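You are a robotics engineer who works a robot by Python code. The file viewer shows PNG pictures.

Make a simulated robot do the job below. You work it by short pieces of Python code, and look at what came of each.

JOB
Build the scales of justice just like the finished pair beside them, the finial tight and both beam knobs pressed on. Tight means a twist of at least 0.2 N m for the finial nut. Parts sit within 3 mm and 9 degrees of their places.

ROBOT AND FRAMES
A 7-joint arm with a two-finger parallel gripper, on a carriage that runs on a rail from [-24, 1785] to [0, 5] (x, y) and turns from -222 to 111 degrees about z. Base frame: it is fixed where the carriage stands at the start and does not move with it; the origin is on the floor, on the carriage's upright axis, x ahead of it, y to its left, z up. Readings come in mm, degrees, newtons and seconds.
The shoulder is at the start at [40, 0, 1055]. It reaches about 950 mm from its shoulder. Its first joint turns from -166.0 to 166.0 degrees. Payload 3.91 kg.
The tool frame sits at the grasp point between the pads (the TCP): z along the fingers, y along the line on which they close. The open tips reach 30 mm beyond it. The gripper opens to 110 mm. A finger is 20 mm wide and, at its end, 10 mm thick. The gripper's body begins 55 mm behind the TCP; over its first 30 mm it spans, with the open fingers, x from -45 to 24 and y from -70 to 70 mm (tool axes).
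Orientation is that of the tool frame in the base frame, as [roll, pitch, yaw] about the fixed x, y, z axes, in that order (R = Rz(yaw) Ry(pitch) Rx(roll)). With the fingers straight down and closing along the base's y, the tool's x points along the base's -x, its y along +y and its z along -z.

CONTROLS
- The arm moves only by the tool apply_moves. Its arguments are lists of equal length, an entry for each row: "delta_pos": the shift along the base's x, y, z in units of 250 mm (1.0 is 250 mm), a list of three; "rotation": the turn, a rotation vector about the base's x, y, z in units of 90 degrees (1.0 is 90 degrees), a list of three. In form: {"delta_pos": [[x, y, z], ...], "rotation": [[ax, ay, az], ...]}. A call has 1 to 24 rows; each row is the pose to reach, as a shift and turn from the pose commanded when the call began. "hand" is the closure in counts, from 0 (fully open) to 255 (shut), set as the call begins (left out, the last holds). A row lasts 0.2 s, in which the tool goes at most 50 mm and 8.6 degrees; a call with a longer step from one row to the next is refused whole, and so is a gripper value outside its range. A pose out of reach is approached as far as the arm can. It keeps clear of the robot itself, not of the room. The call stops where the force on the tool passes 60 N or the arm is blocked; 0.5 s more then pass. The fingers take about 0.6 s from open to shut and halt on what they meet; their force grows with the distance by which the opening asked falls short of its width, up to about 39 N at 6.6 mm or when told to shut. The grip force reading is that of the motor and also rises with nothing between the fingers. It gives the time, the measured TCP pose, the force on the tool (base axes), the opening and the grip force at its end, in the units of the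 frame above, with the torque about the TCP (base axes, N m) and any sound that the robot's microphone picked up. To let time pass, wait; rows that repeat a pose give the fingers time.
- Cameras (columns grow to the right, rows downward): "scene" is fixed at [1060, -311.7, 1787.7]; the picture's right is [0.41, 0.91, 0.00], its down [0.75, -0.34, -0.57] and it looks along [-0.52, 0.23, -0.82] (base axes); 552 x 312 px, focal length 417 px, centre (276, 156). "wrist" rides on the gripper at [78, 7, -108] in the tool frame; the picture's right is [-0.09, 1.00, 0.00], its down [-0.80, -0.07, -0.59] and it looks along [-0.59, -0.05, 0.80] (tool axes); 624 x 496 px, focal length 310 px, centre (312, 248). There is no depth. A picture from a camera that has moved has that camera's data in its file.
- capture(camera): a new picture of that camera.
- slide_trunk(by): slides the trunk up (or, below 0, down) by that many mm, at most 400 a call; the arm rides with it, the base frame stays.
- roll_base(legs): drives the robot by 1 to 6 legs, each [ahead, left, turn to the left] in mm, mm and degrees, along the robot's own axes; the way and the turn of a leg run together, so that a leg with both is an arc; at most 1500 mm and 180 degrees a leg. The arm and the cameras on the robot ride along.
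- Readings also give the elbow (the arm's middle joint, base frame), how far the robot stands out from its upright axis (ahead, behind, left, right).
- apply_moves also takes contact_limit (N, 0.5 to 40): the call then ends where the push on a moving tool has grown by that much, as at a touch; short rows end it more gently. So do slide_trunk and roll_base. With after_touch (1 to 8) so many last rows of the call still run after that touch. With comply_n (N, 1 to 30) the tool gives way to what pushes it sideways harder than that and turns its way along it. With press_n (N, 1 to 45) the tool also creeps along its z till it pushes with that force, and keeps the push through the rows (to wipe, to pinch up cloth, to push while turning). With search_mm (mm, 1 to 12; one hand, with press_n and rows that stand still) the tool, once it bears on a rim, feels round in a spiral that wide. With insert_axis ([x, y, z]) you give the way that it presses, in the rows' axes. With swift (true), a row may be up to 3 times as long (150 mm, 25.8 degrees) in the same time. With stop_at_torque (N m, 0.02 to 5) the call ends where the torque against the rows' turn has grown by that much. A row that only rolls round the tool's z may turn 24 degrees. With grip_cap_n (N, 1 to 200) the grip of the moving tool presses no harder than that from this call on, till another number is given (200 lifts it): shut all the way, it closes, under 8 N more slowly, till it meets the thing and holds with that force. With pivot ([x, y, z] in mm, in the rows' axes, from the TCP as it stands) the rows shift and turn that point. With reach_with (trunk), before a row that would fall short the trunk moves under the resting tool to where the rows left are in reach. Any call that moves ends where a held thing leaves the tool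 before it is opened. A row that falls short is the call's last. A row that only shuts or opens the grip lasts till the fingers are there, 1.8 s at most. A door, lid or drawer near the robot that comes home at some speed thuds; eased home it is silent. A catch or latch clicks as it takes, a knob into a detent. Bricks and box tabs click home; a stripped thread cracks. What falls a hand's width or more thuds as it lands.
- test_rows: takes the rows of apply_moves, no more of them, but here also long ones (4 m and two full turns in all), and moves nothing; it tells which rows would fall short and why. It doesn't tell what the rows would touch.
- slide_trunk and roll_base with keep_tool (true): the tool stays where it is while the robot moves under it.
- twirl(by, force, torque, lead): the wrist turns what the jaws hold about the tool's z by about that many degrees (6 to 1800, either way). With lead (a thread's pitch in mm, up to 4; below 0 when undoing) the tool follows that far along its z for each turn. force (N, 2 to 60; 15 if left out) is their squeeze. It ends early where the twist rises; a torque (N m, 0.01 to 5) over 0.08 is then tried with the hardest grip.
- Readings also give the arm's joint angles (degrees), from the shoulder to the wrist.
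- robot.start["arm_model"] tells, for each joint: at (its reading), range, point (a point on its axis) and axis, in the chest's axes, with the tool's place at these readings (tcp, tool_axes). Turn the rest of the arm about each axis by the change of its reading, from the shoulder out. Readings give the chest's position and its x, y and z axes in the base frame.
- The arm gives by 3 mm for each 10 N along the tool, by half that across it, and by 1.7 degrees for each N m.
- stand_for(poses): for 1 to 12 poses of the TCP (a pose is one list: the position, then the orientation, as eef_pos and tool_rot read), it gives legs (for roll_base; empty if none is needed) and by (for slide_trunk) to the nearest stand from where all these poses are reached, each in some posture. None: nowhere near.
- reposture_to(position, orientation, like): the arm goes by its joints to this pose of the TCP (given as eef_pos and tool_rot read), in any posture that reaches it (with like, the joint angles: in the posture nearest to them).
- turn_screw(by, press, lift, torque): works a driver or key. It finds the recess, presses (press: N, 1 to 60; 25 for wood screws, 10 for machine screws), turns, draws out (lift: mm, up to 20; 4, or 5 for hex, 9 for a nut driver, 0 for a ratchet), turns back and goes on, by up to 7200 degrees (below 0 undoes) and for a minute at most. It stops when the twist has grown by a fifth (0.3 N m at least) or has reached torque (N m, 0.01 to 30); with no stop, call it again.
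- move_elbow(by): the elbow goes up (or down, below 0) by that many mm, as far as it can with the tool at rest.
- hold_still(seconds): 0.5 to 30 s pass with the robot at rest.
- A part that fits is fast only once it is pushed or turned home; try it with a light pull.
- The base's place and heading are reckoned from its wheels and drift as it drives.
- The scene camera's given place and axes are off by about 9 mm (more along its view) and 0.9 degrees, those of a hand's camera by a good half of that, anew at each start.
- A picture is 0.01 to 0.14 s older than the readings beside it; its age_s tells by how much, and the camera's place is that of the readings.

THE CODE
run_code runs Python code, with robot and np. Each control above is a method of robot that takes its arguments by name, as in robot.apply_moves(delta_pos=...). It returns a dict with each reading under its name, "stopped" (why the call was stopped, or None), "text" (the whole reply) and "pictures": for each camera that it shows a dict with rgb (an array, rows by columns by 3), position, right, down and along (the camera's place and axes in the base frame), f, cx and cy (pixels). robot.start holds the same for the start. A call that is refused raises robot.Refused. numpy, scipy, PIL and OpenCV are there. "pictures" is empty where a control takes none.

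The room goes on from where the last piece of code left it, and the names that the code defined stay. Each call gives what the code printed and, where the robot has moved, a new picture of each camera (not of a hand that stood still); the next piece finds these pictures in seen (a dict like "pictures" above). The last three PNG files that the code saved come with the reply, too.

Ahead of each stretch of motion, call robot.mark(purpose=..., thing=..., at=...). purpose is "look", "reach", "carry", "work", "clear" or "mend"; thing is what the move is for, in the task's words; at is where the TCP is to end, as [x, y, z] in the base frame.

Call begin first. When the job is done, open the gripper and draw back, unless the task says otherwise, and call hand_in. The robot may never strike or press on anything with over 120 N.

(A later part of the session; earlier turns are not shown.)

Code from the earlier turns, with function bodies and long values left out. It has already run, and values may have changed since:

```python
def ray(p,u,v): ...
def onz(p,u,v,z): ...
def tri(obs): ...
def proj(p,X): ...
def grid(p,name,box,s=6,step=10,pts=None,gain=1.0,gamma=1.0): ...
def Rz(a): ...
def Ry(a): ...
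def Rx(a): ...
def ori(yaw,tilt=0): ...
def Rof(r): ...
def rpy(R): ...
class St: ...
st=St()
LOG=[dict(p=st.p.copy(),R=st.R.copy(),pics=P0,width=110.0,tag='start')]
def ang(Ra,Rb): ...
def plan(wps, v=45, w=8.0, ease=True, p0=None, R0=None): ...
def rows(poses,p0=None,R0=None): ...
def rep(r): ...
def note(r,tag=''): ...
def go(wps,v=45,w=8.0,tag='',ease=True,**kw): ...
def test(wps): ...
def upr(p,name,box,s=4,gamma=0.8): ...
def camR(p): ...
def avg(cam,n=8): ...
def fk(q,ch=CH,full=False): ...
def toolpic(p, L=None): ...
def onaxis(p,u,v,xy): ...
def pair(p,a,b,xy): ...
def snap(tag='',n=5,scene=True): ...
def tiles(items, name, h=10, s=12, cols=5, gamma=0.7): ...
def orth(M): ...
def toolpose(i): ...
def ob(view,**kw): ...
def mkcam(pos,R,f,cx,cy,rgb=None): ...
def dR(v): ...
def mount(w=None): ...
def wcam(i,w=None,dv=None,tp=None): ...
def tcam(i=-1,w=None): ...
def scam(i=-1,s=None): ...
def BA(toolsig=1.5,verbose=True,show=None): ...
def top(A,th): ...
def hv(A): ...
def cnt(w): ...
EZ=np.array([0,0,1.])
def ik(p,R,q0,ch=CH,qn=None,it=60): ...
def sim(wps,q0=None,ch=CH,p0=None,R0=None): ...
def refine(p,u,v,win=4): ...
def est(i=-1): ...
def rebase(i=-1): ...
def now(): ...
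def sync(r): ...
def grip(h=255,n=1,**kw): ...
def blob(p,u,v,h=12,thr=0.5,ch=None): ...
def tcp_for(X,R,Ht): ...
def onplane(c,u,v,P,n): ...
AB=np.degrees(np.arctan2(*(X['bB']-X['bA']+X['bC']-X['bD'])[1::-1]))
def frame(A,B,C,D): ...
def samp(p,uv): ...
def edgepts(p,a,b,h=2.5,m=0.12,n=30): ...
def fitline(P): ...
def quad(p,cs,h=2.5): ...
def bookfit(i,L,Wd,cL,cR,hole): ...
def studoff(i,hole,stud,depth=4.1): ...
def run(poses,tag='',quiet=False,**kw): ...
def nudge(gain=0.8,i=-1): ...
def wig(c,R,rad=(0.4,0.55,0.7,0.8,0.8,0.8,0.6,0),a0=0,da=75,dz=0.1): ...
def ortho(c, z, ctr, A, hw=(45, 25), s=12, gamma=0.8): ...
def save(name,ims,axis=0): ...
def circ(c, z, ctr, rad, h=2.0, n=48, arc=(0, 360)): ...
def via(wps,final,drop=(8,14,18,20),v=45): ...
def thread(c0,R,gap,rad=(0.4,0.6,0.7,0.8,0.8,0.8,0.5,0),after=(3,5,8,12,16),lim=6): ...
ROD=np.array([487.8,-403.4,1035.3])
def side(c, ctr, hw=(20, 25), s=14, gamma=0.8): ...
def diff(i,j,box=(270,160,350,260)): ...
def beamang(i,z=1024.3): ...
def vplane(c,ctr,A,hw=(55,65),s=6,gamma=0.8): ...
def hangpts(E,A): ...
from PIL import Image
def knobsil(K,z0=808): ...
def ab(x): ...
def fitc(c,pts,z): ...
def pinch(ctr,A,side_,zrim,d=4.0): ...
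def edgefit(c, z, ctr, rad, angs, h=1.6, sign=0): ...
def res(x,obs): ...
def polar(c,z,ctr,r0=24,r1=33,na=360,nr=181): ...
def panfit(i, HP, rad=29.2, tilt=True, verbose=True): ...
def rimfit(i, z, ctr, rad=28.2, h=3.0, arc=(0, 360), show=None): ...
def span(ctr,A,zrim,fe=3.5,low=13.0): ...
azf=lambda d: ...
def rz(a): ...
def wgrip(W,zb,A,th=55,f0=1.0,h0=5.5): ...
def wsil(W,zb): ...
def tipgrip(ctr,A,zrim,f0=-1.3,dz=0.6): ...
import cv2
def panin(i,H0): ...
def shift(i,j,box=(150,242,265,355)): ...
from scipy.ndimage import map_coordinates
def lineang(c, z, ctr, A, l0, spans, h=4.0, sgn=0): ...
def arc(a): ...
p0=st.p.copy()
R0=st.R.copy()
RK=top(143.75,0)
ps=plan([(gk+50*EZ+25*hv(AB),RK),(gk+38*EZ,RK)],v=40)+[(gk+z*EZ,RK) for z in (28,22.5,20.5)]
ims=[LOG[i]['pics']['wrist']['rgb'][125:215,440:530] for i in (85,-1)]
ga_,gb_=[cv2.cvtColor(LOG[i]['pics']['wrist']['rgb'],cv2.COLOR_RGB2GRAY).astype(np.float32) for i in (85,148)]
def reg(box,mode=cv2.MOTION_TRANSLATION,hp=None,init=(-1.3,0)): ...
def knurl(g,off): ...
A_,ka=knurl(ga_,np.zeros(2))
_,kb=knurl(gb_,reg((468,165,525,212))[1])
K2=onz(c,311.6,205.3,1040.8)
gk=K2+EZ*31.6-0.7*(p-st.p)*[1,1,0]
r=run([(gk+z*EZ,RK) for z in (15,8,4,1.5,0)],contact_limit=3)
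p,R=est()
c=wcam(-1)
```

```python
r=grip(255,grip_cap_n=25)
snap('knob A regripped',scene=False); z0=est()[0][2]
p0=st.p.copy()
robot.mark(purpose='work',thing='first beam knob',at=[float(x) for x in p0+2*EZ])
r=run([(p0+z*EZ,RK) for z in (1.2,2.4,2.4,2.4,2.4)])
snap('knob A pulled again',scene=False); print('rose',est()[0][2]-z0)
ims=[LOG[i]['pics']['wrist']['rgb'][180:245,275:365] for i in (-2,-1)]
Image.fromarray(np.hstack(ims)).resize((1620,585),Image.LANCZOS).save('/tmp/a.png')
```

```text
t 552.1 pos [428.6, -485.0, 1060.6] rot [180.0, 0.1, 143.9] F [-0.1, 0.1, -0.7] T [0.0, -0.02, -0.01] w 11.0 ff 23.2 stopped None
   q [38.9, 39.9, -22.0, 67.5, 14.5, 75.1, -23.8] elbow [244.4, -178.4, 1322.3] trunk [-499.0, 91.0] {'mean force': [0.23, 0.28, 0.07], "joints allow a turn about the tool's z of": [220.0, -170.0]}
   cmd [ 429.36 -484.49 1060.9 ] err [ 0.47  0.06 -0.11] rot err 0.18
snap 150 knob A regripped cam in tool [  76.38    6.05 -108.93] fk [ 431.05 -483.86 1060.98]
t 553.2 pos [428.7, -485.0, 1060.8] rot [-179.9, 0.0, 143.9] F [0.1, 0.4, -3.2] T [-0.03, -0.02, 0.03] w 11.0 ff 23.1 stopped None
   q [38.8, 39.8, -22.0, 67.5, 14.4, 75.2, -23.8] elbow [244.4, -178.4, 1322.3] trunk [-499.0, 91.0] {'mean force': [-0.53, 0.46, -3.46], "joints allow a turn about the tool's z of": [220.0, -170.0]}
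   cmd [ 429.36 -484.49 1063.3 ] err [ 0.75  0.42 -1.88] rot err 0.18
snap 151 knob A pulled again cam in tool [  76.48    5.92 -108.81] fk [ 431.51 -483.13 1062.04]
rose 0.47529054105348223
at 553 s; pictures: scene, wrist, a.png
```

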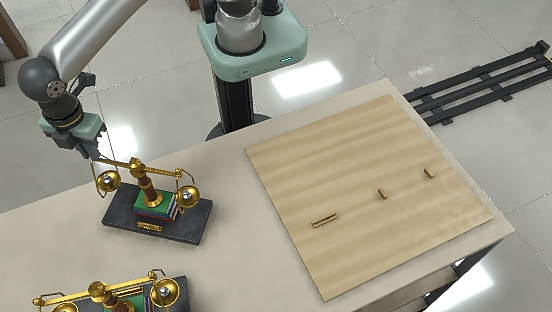

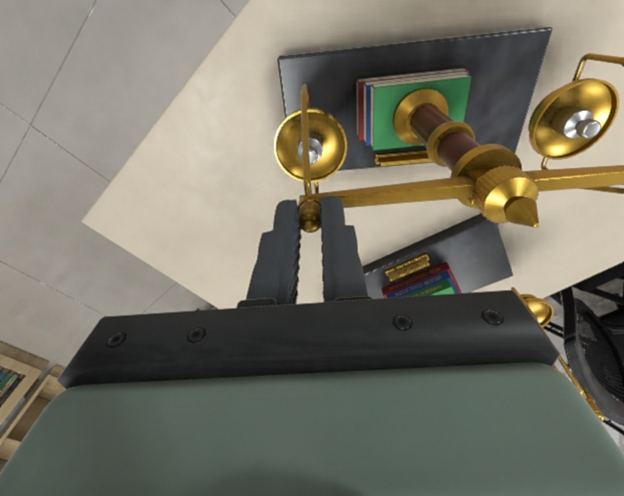

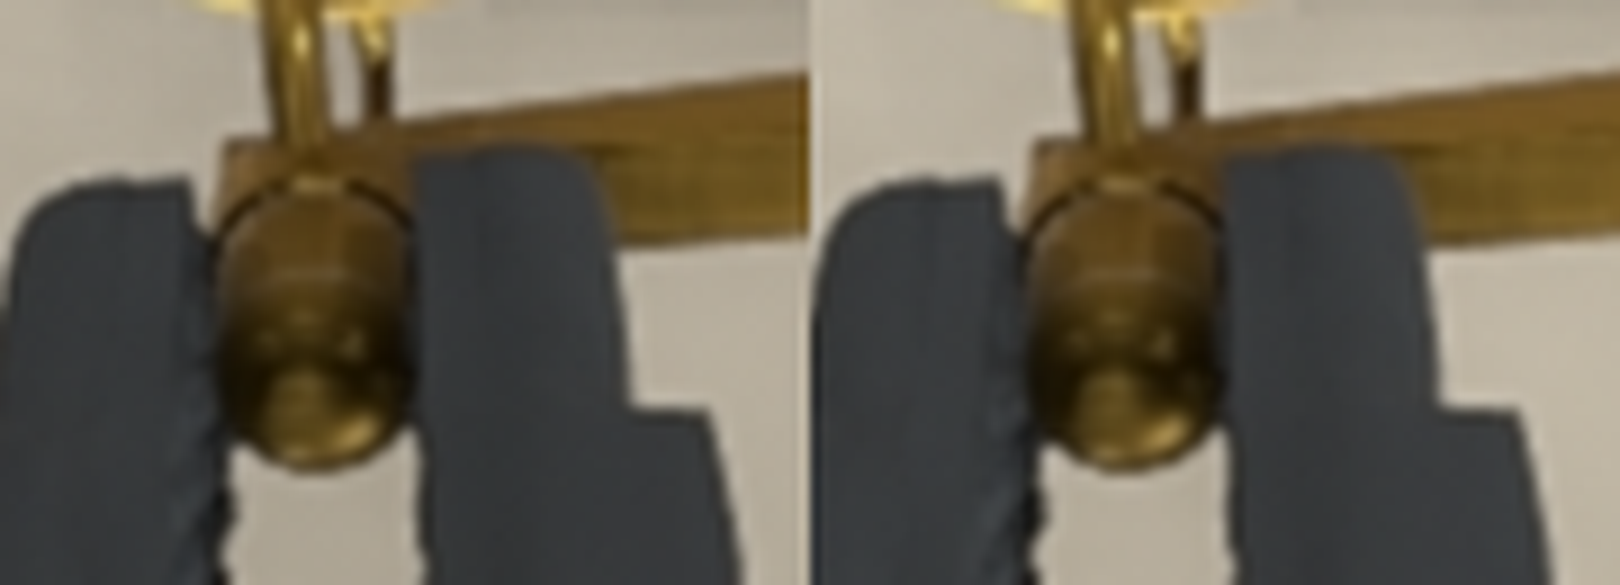

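```python
home=np.array([410,-350,1190.])
robot.mark(purpose='clear',thing='scales of justice',at=[float(x) for x in home])
r=grip(cnt(45))
r=go([(st.p+55*EZ,RK),(home,RK)],v=40)
snap('final')
c=wcam(-1)
Image.fromarray(c['rgb'][60:330,110:520]).resize((1640,1080),Image.LANCZOS).save('/tmp/a.png')
Image.fromarray(LOG[-1]['pics']['scene']['rgb'][130:312,10:250]).resize((1680,1274),Image.LANCZOS).save('/tmp/b.png')
```

```text
t 553.8 pos [430.9, -484.2, 1064.7] rot [-179.9, 0.1, 143.9] F [-0.1, -0.2, 0.4] T [0.0, 0.04, 0.0] w 45.1 ff 0.0 stopped None
   q [38.8, 39.6, -22.1, 67.5, 14.3, 75.3, -23.8] elbow [242.1, -179.1, 1326.1] trunk [-499.0, 91.0] {'mean force': [0.1, 0.26, -1.53], "joints allow a turn about the tool's z of": [220.0, -170.0]}
   cmd [ 429.36 -484.49 1063.3 ] err [1.22 0.69 1.26] rot err 0.21
t 555.7 pos [408.3, -349.7, 1190.5] rot [-179.9, 0.1, 144.1] F [0.6, -0.3, 0.5] T [0.03, 0.0, 0.02] w 45.1 ff 0.1 stopped None
   q [26.4, 17.8, -22.7, 80.9, 6.8, 82.6, -13.0] elbow [166.1, -78.1, 1406.6] trunk [-499.0, 91.0] {"joints allow a turn about the tool's z of": [220.0, -170.0]}
   cmd [ 410. -350. 1190.] err [-1.13  1.03  0.76] rot err 0.38
snap 152 final cam in tool [  77.27    6.2  -109.85] fk [ 409.43 -348.25 1191.01]
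at 556 s; pictures: scene, wrist, a.png, b.png
```

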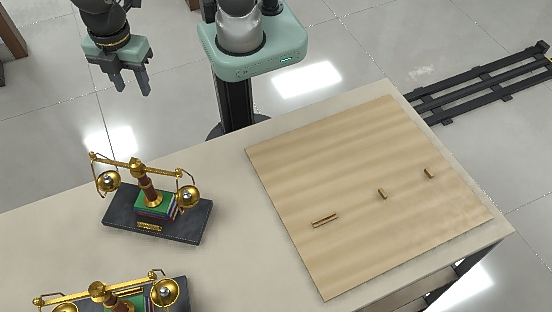

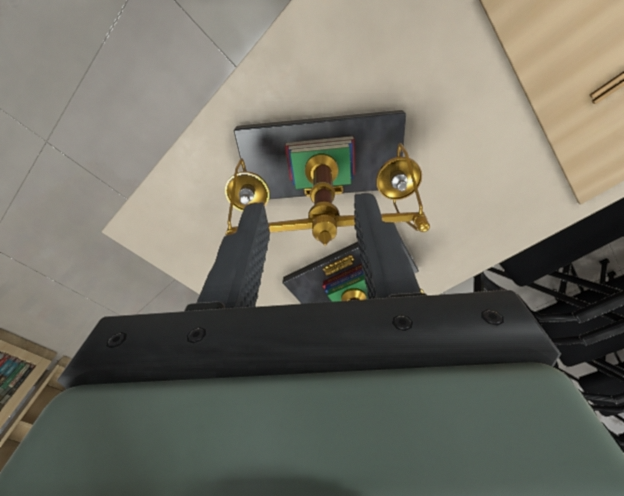

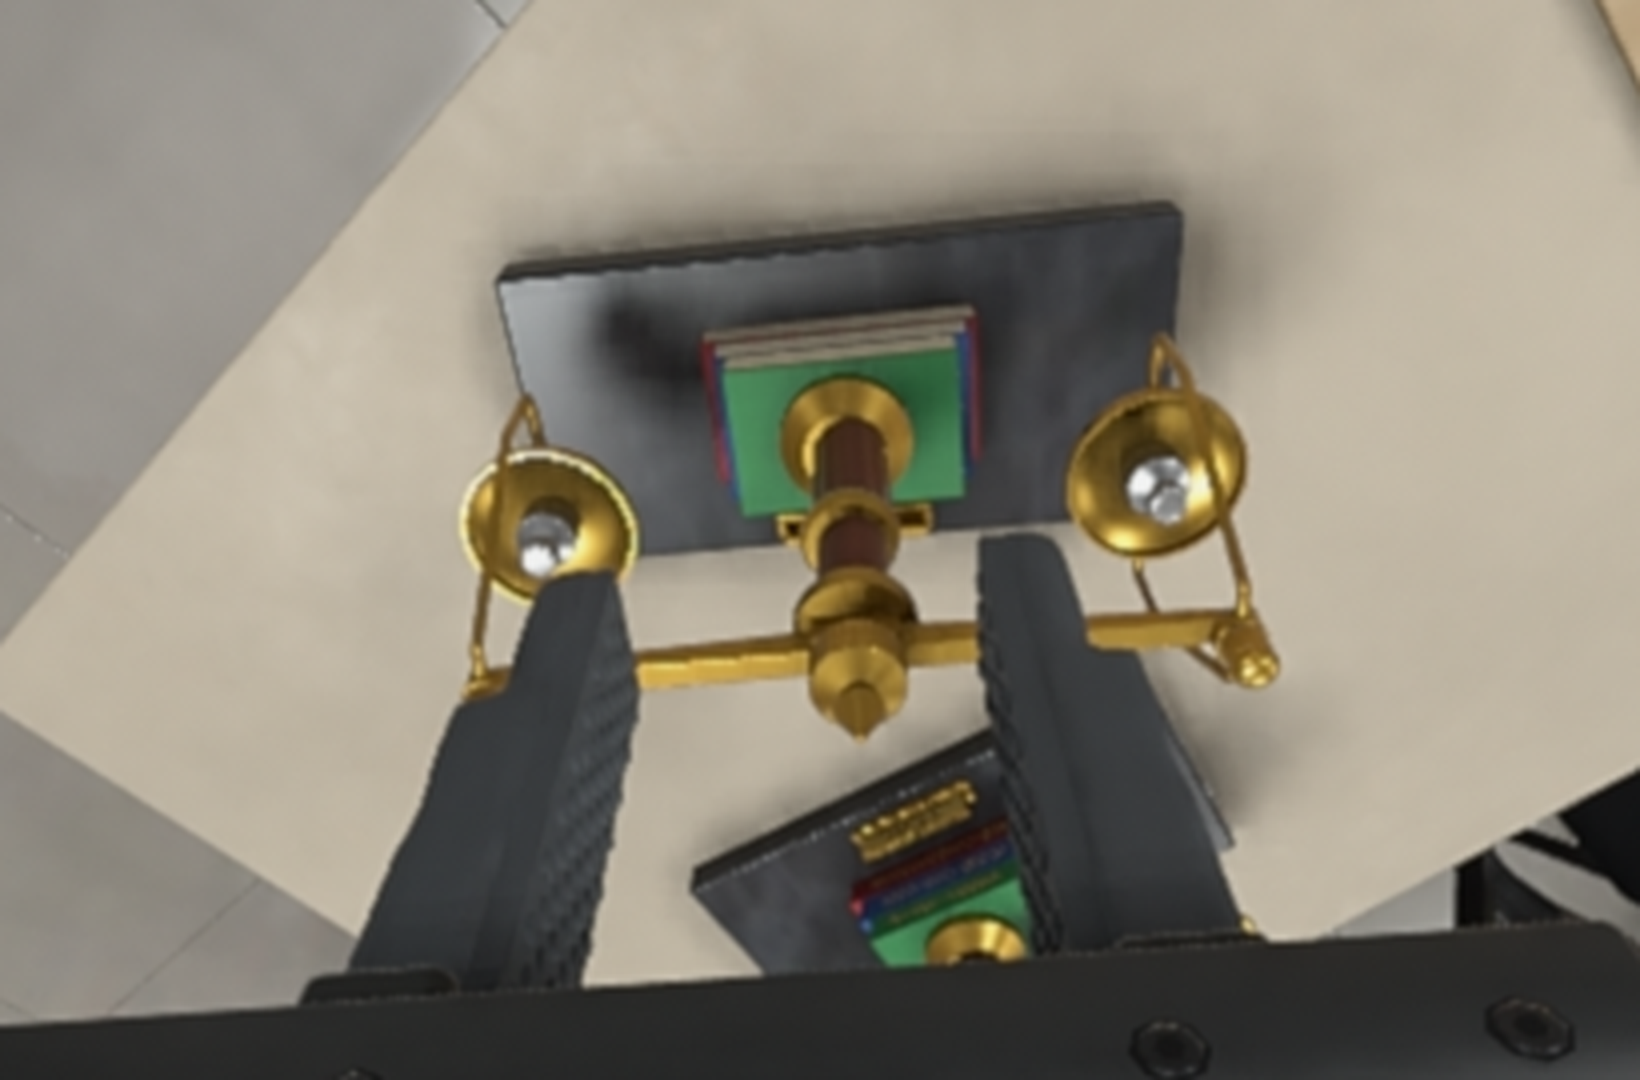

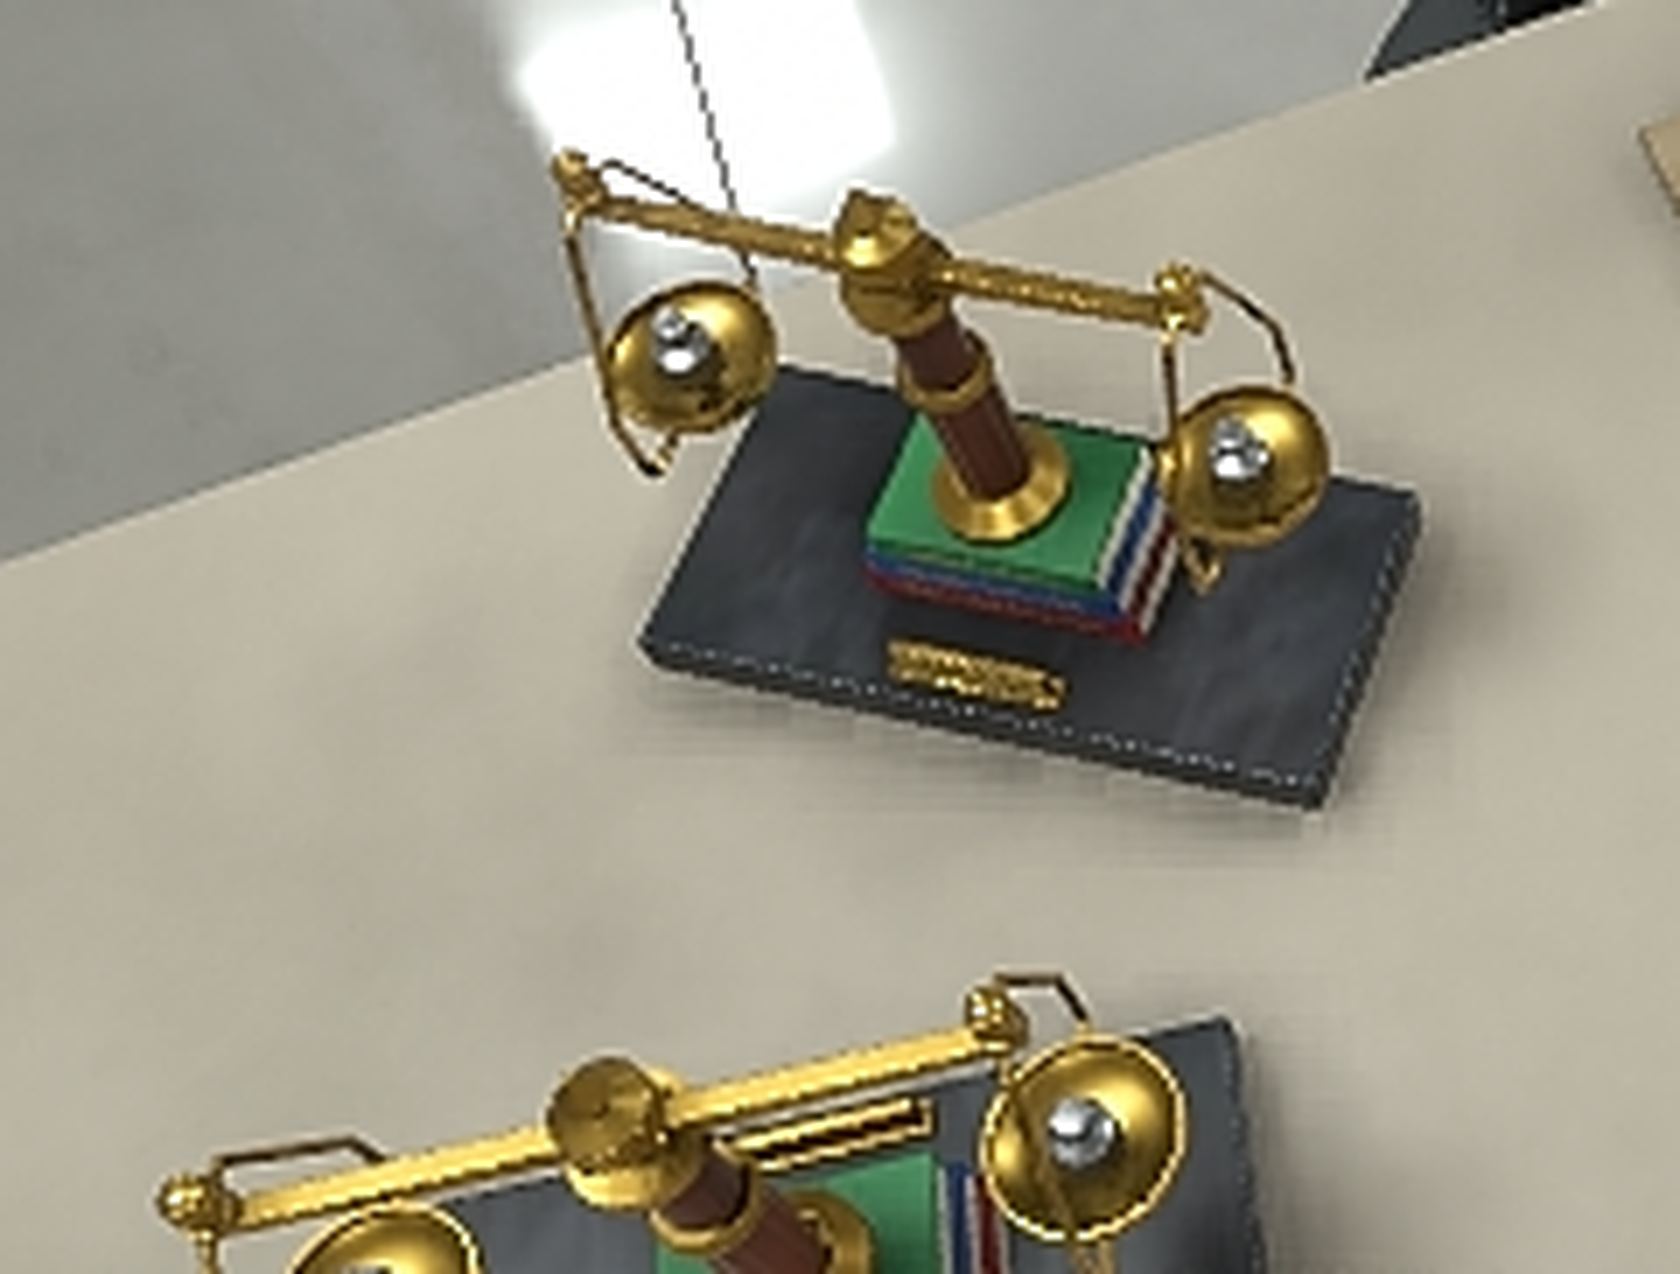

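```python
c=wcam(152)
def overlay(c,name,box,s):
    pts=[]
    for sg in (1,-1):
        E=np.r_[(ROD+sg*100*hv(AB))[:2],1029.3]; h=hv(AB+90)
        for s_ in (1,-1):
            pts+= [E+s_*14*h-3*EZ,E+s_*42.1*h-82*EZ,E+s_*41.6*h-115.4*EZ]
        pts+=[np.r_[E[:2],929]+29.05*hv(a) for a in range(0,360,30)]+[np.r_[E[:2],948],E+11.5*EZ]
    grid(c,name,box,s=s,step=20,gamma=0.8,pts=[proj(c,x) for x in pts])
overlay(c,'/tmp/a.png',(215,130,440,245),8)
overlay(wcam(147),'/tmp/b.png',(0,60,360,230),5)
s0=robot.start['pictures']['scene']['rgb']; s1=LOG[152]['pics']['scene']['rgb']
Image.fromarray(np.vstack([s0,s1])).resize((1104,1248),Image.LANCZOS).save('/tmp/c.png')
print('beam',lineang(wcam(147),1024.3,ROD,AB,-3.4,[(-85,-25),(30,85)],h=2.5))
```

```text
beam (np.float64(53.99), np.float64(-2.92), 0.11, 58)
at 556 s; pictures: a.png, b.png, c.png
```

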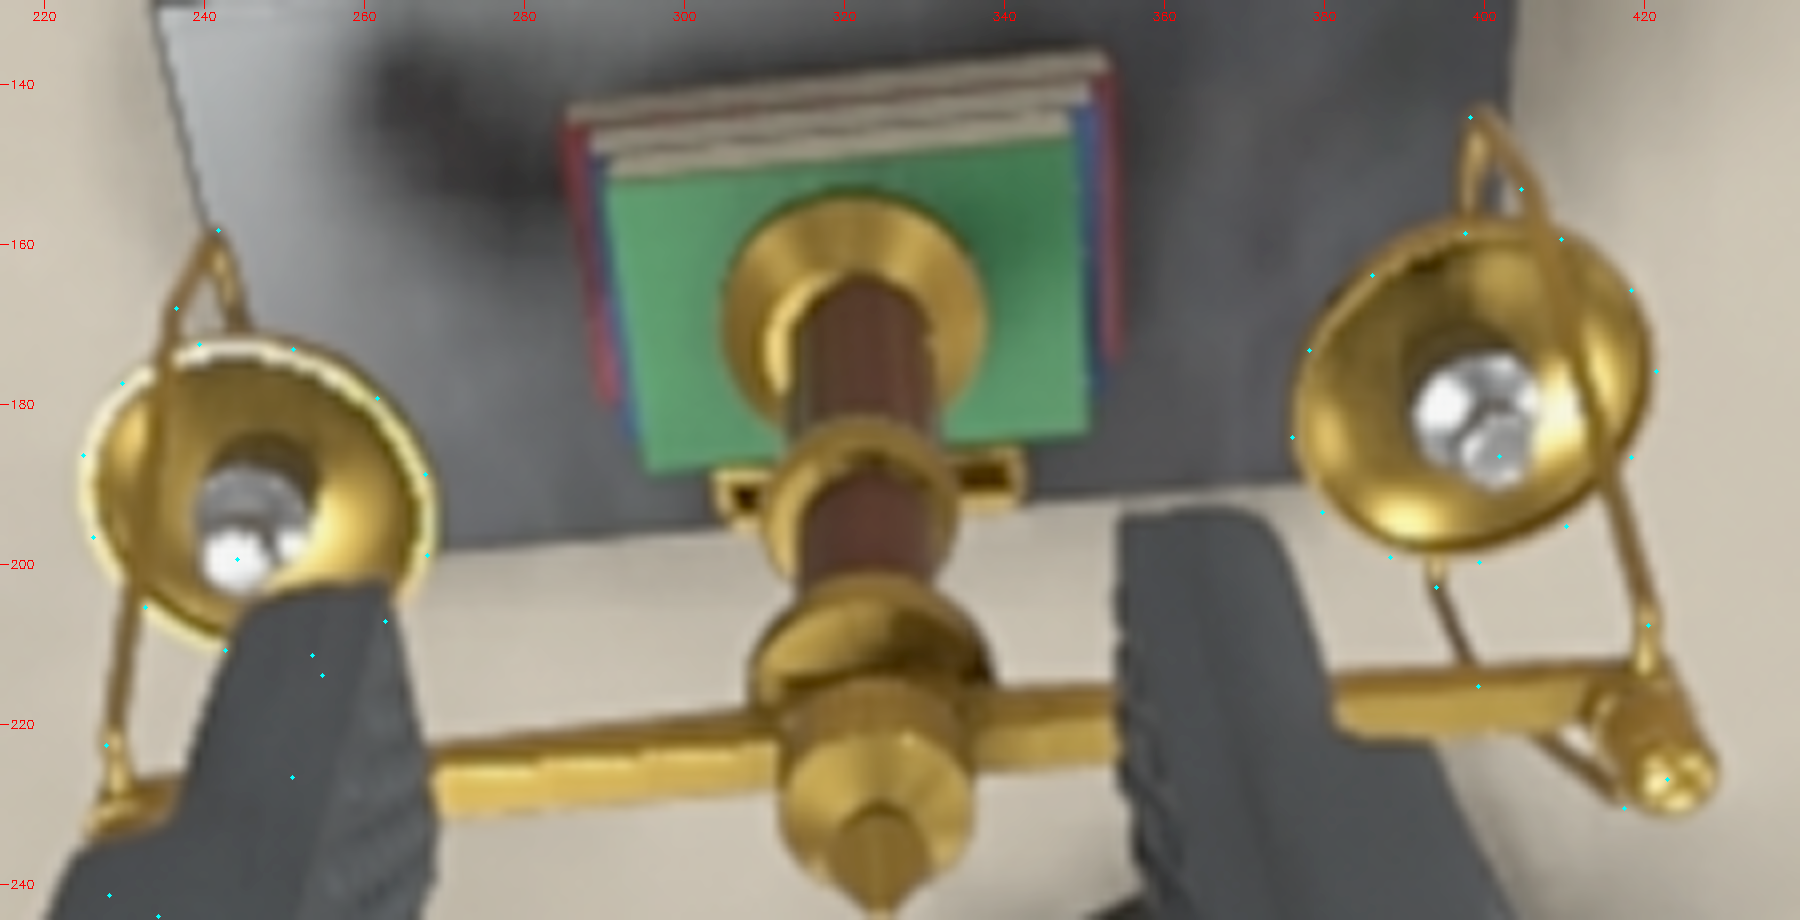

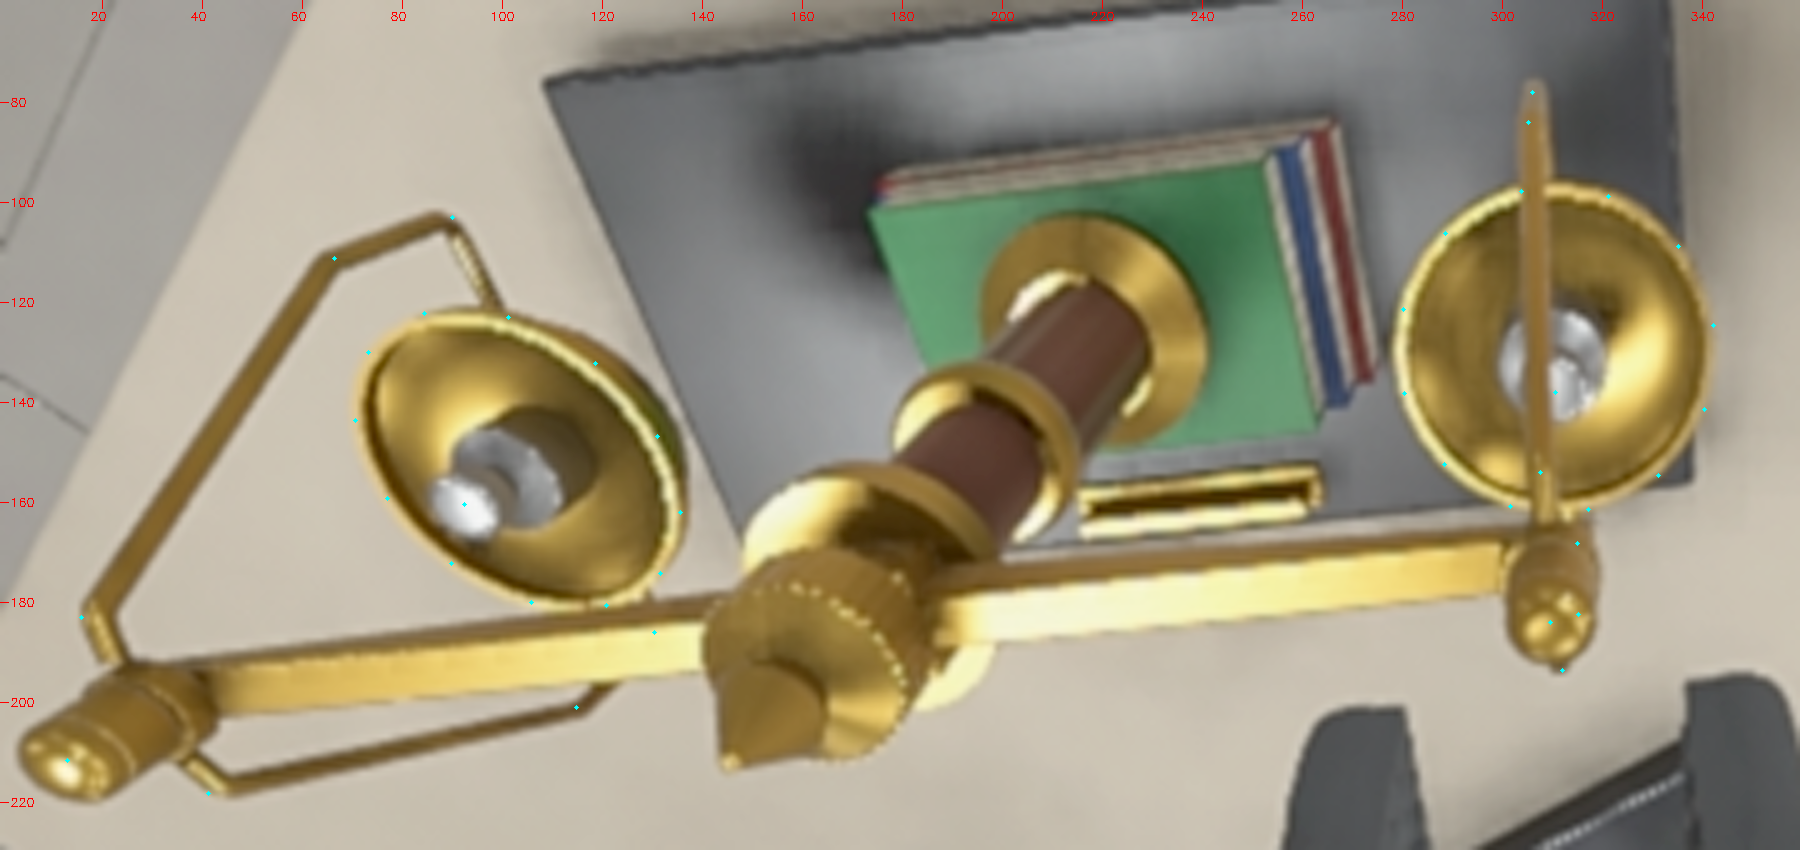

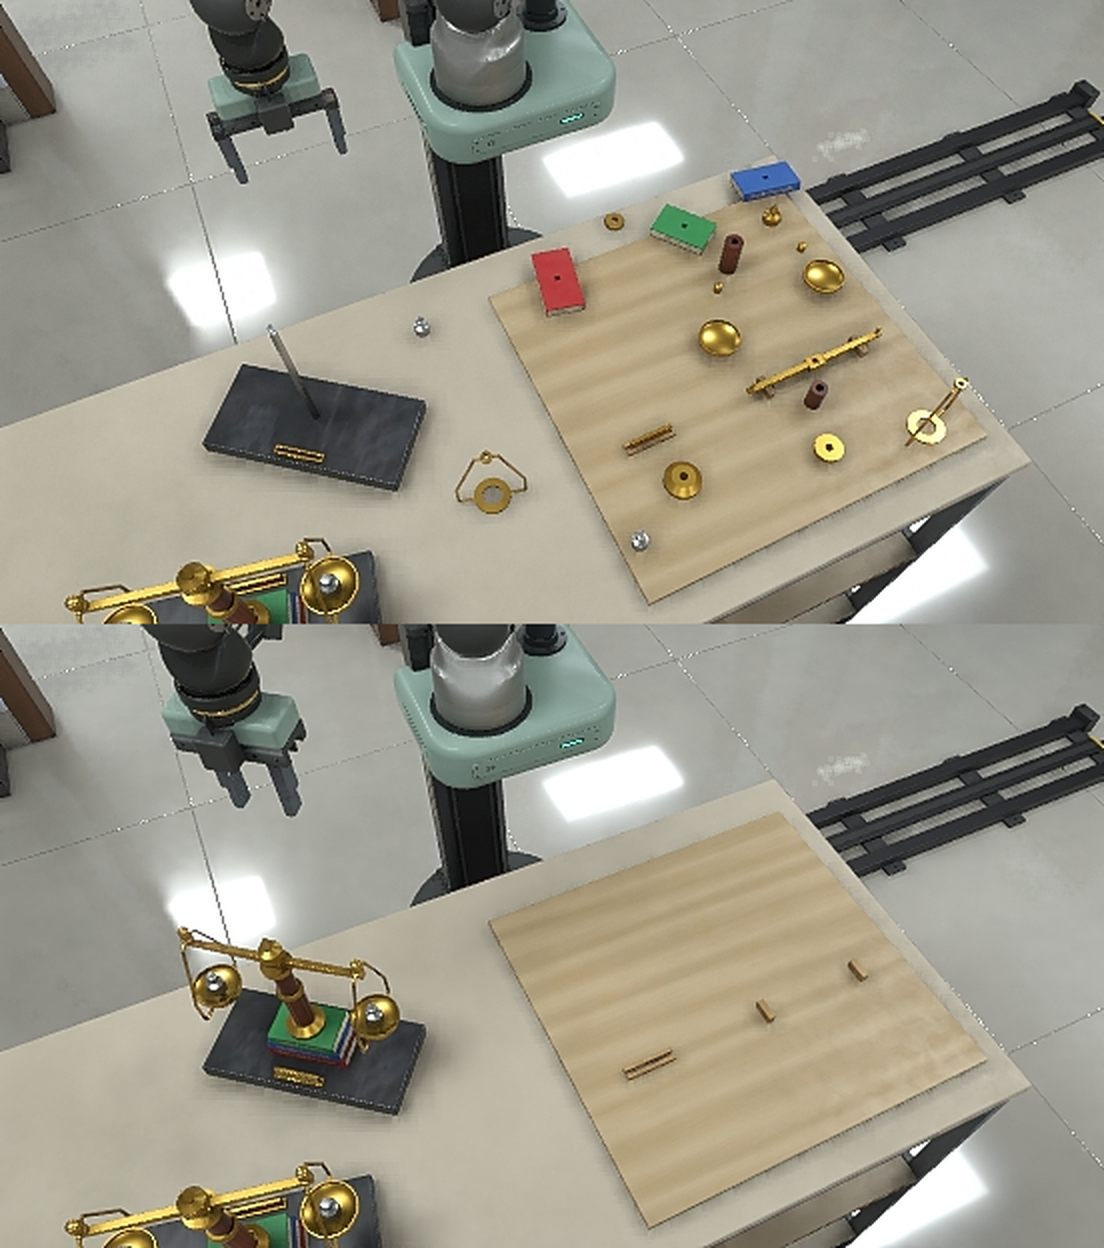

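Request:
hand_in()

```text
Handed in.
```

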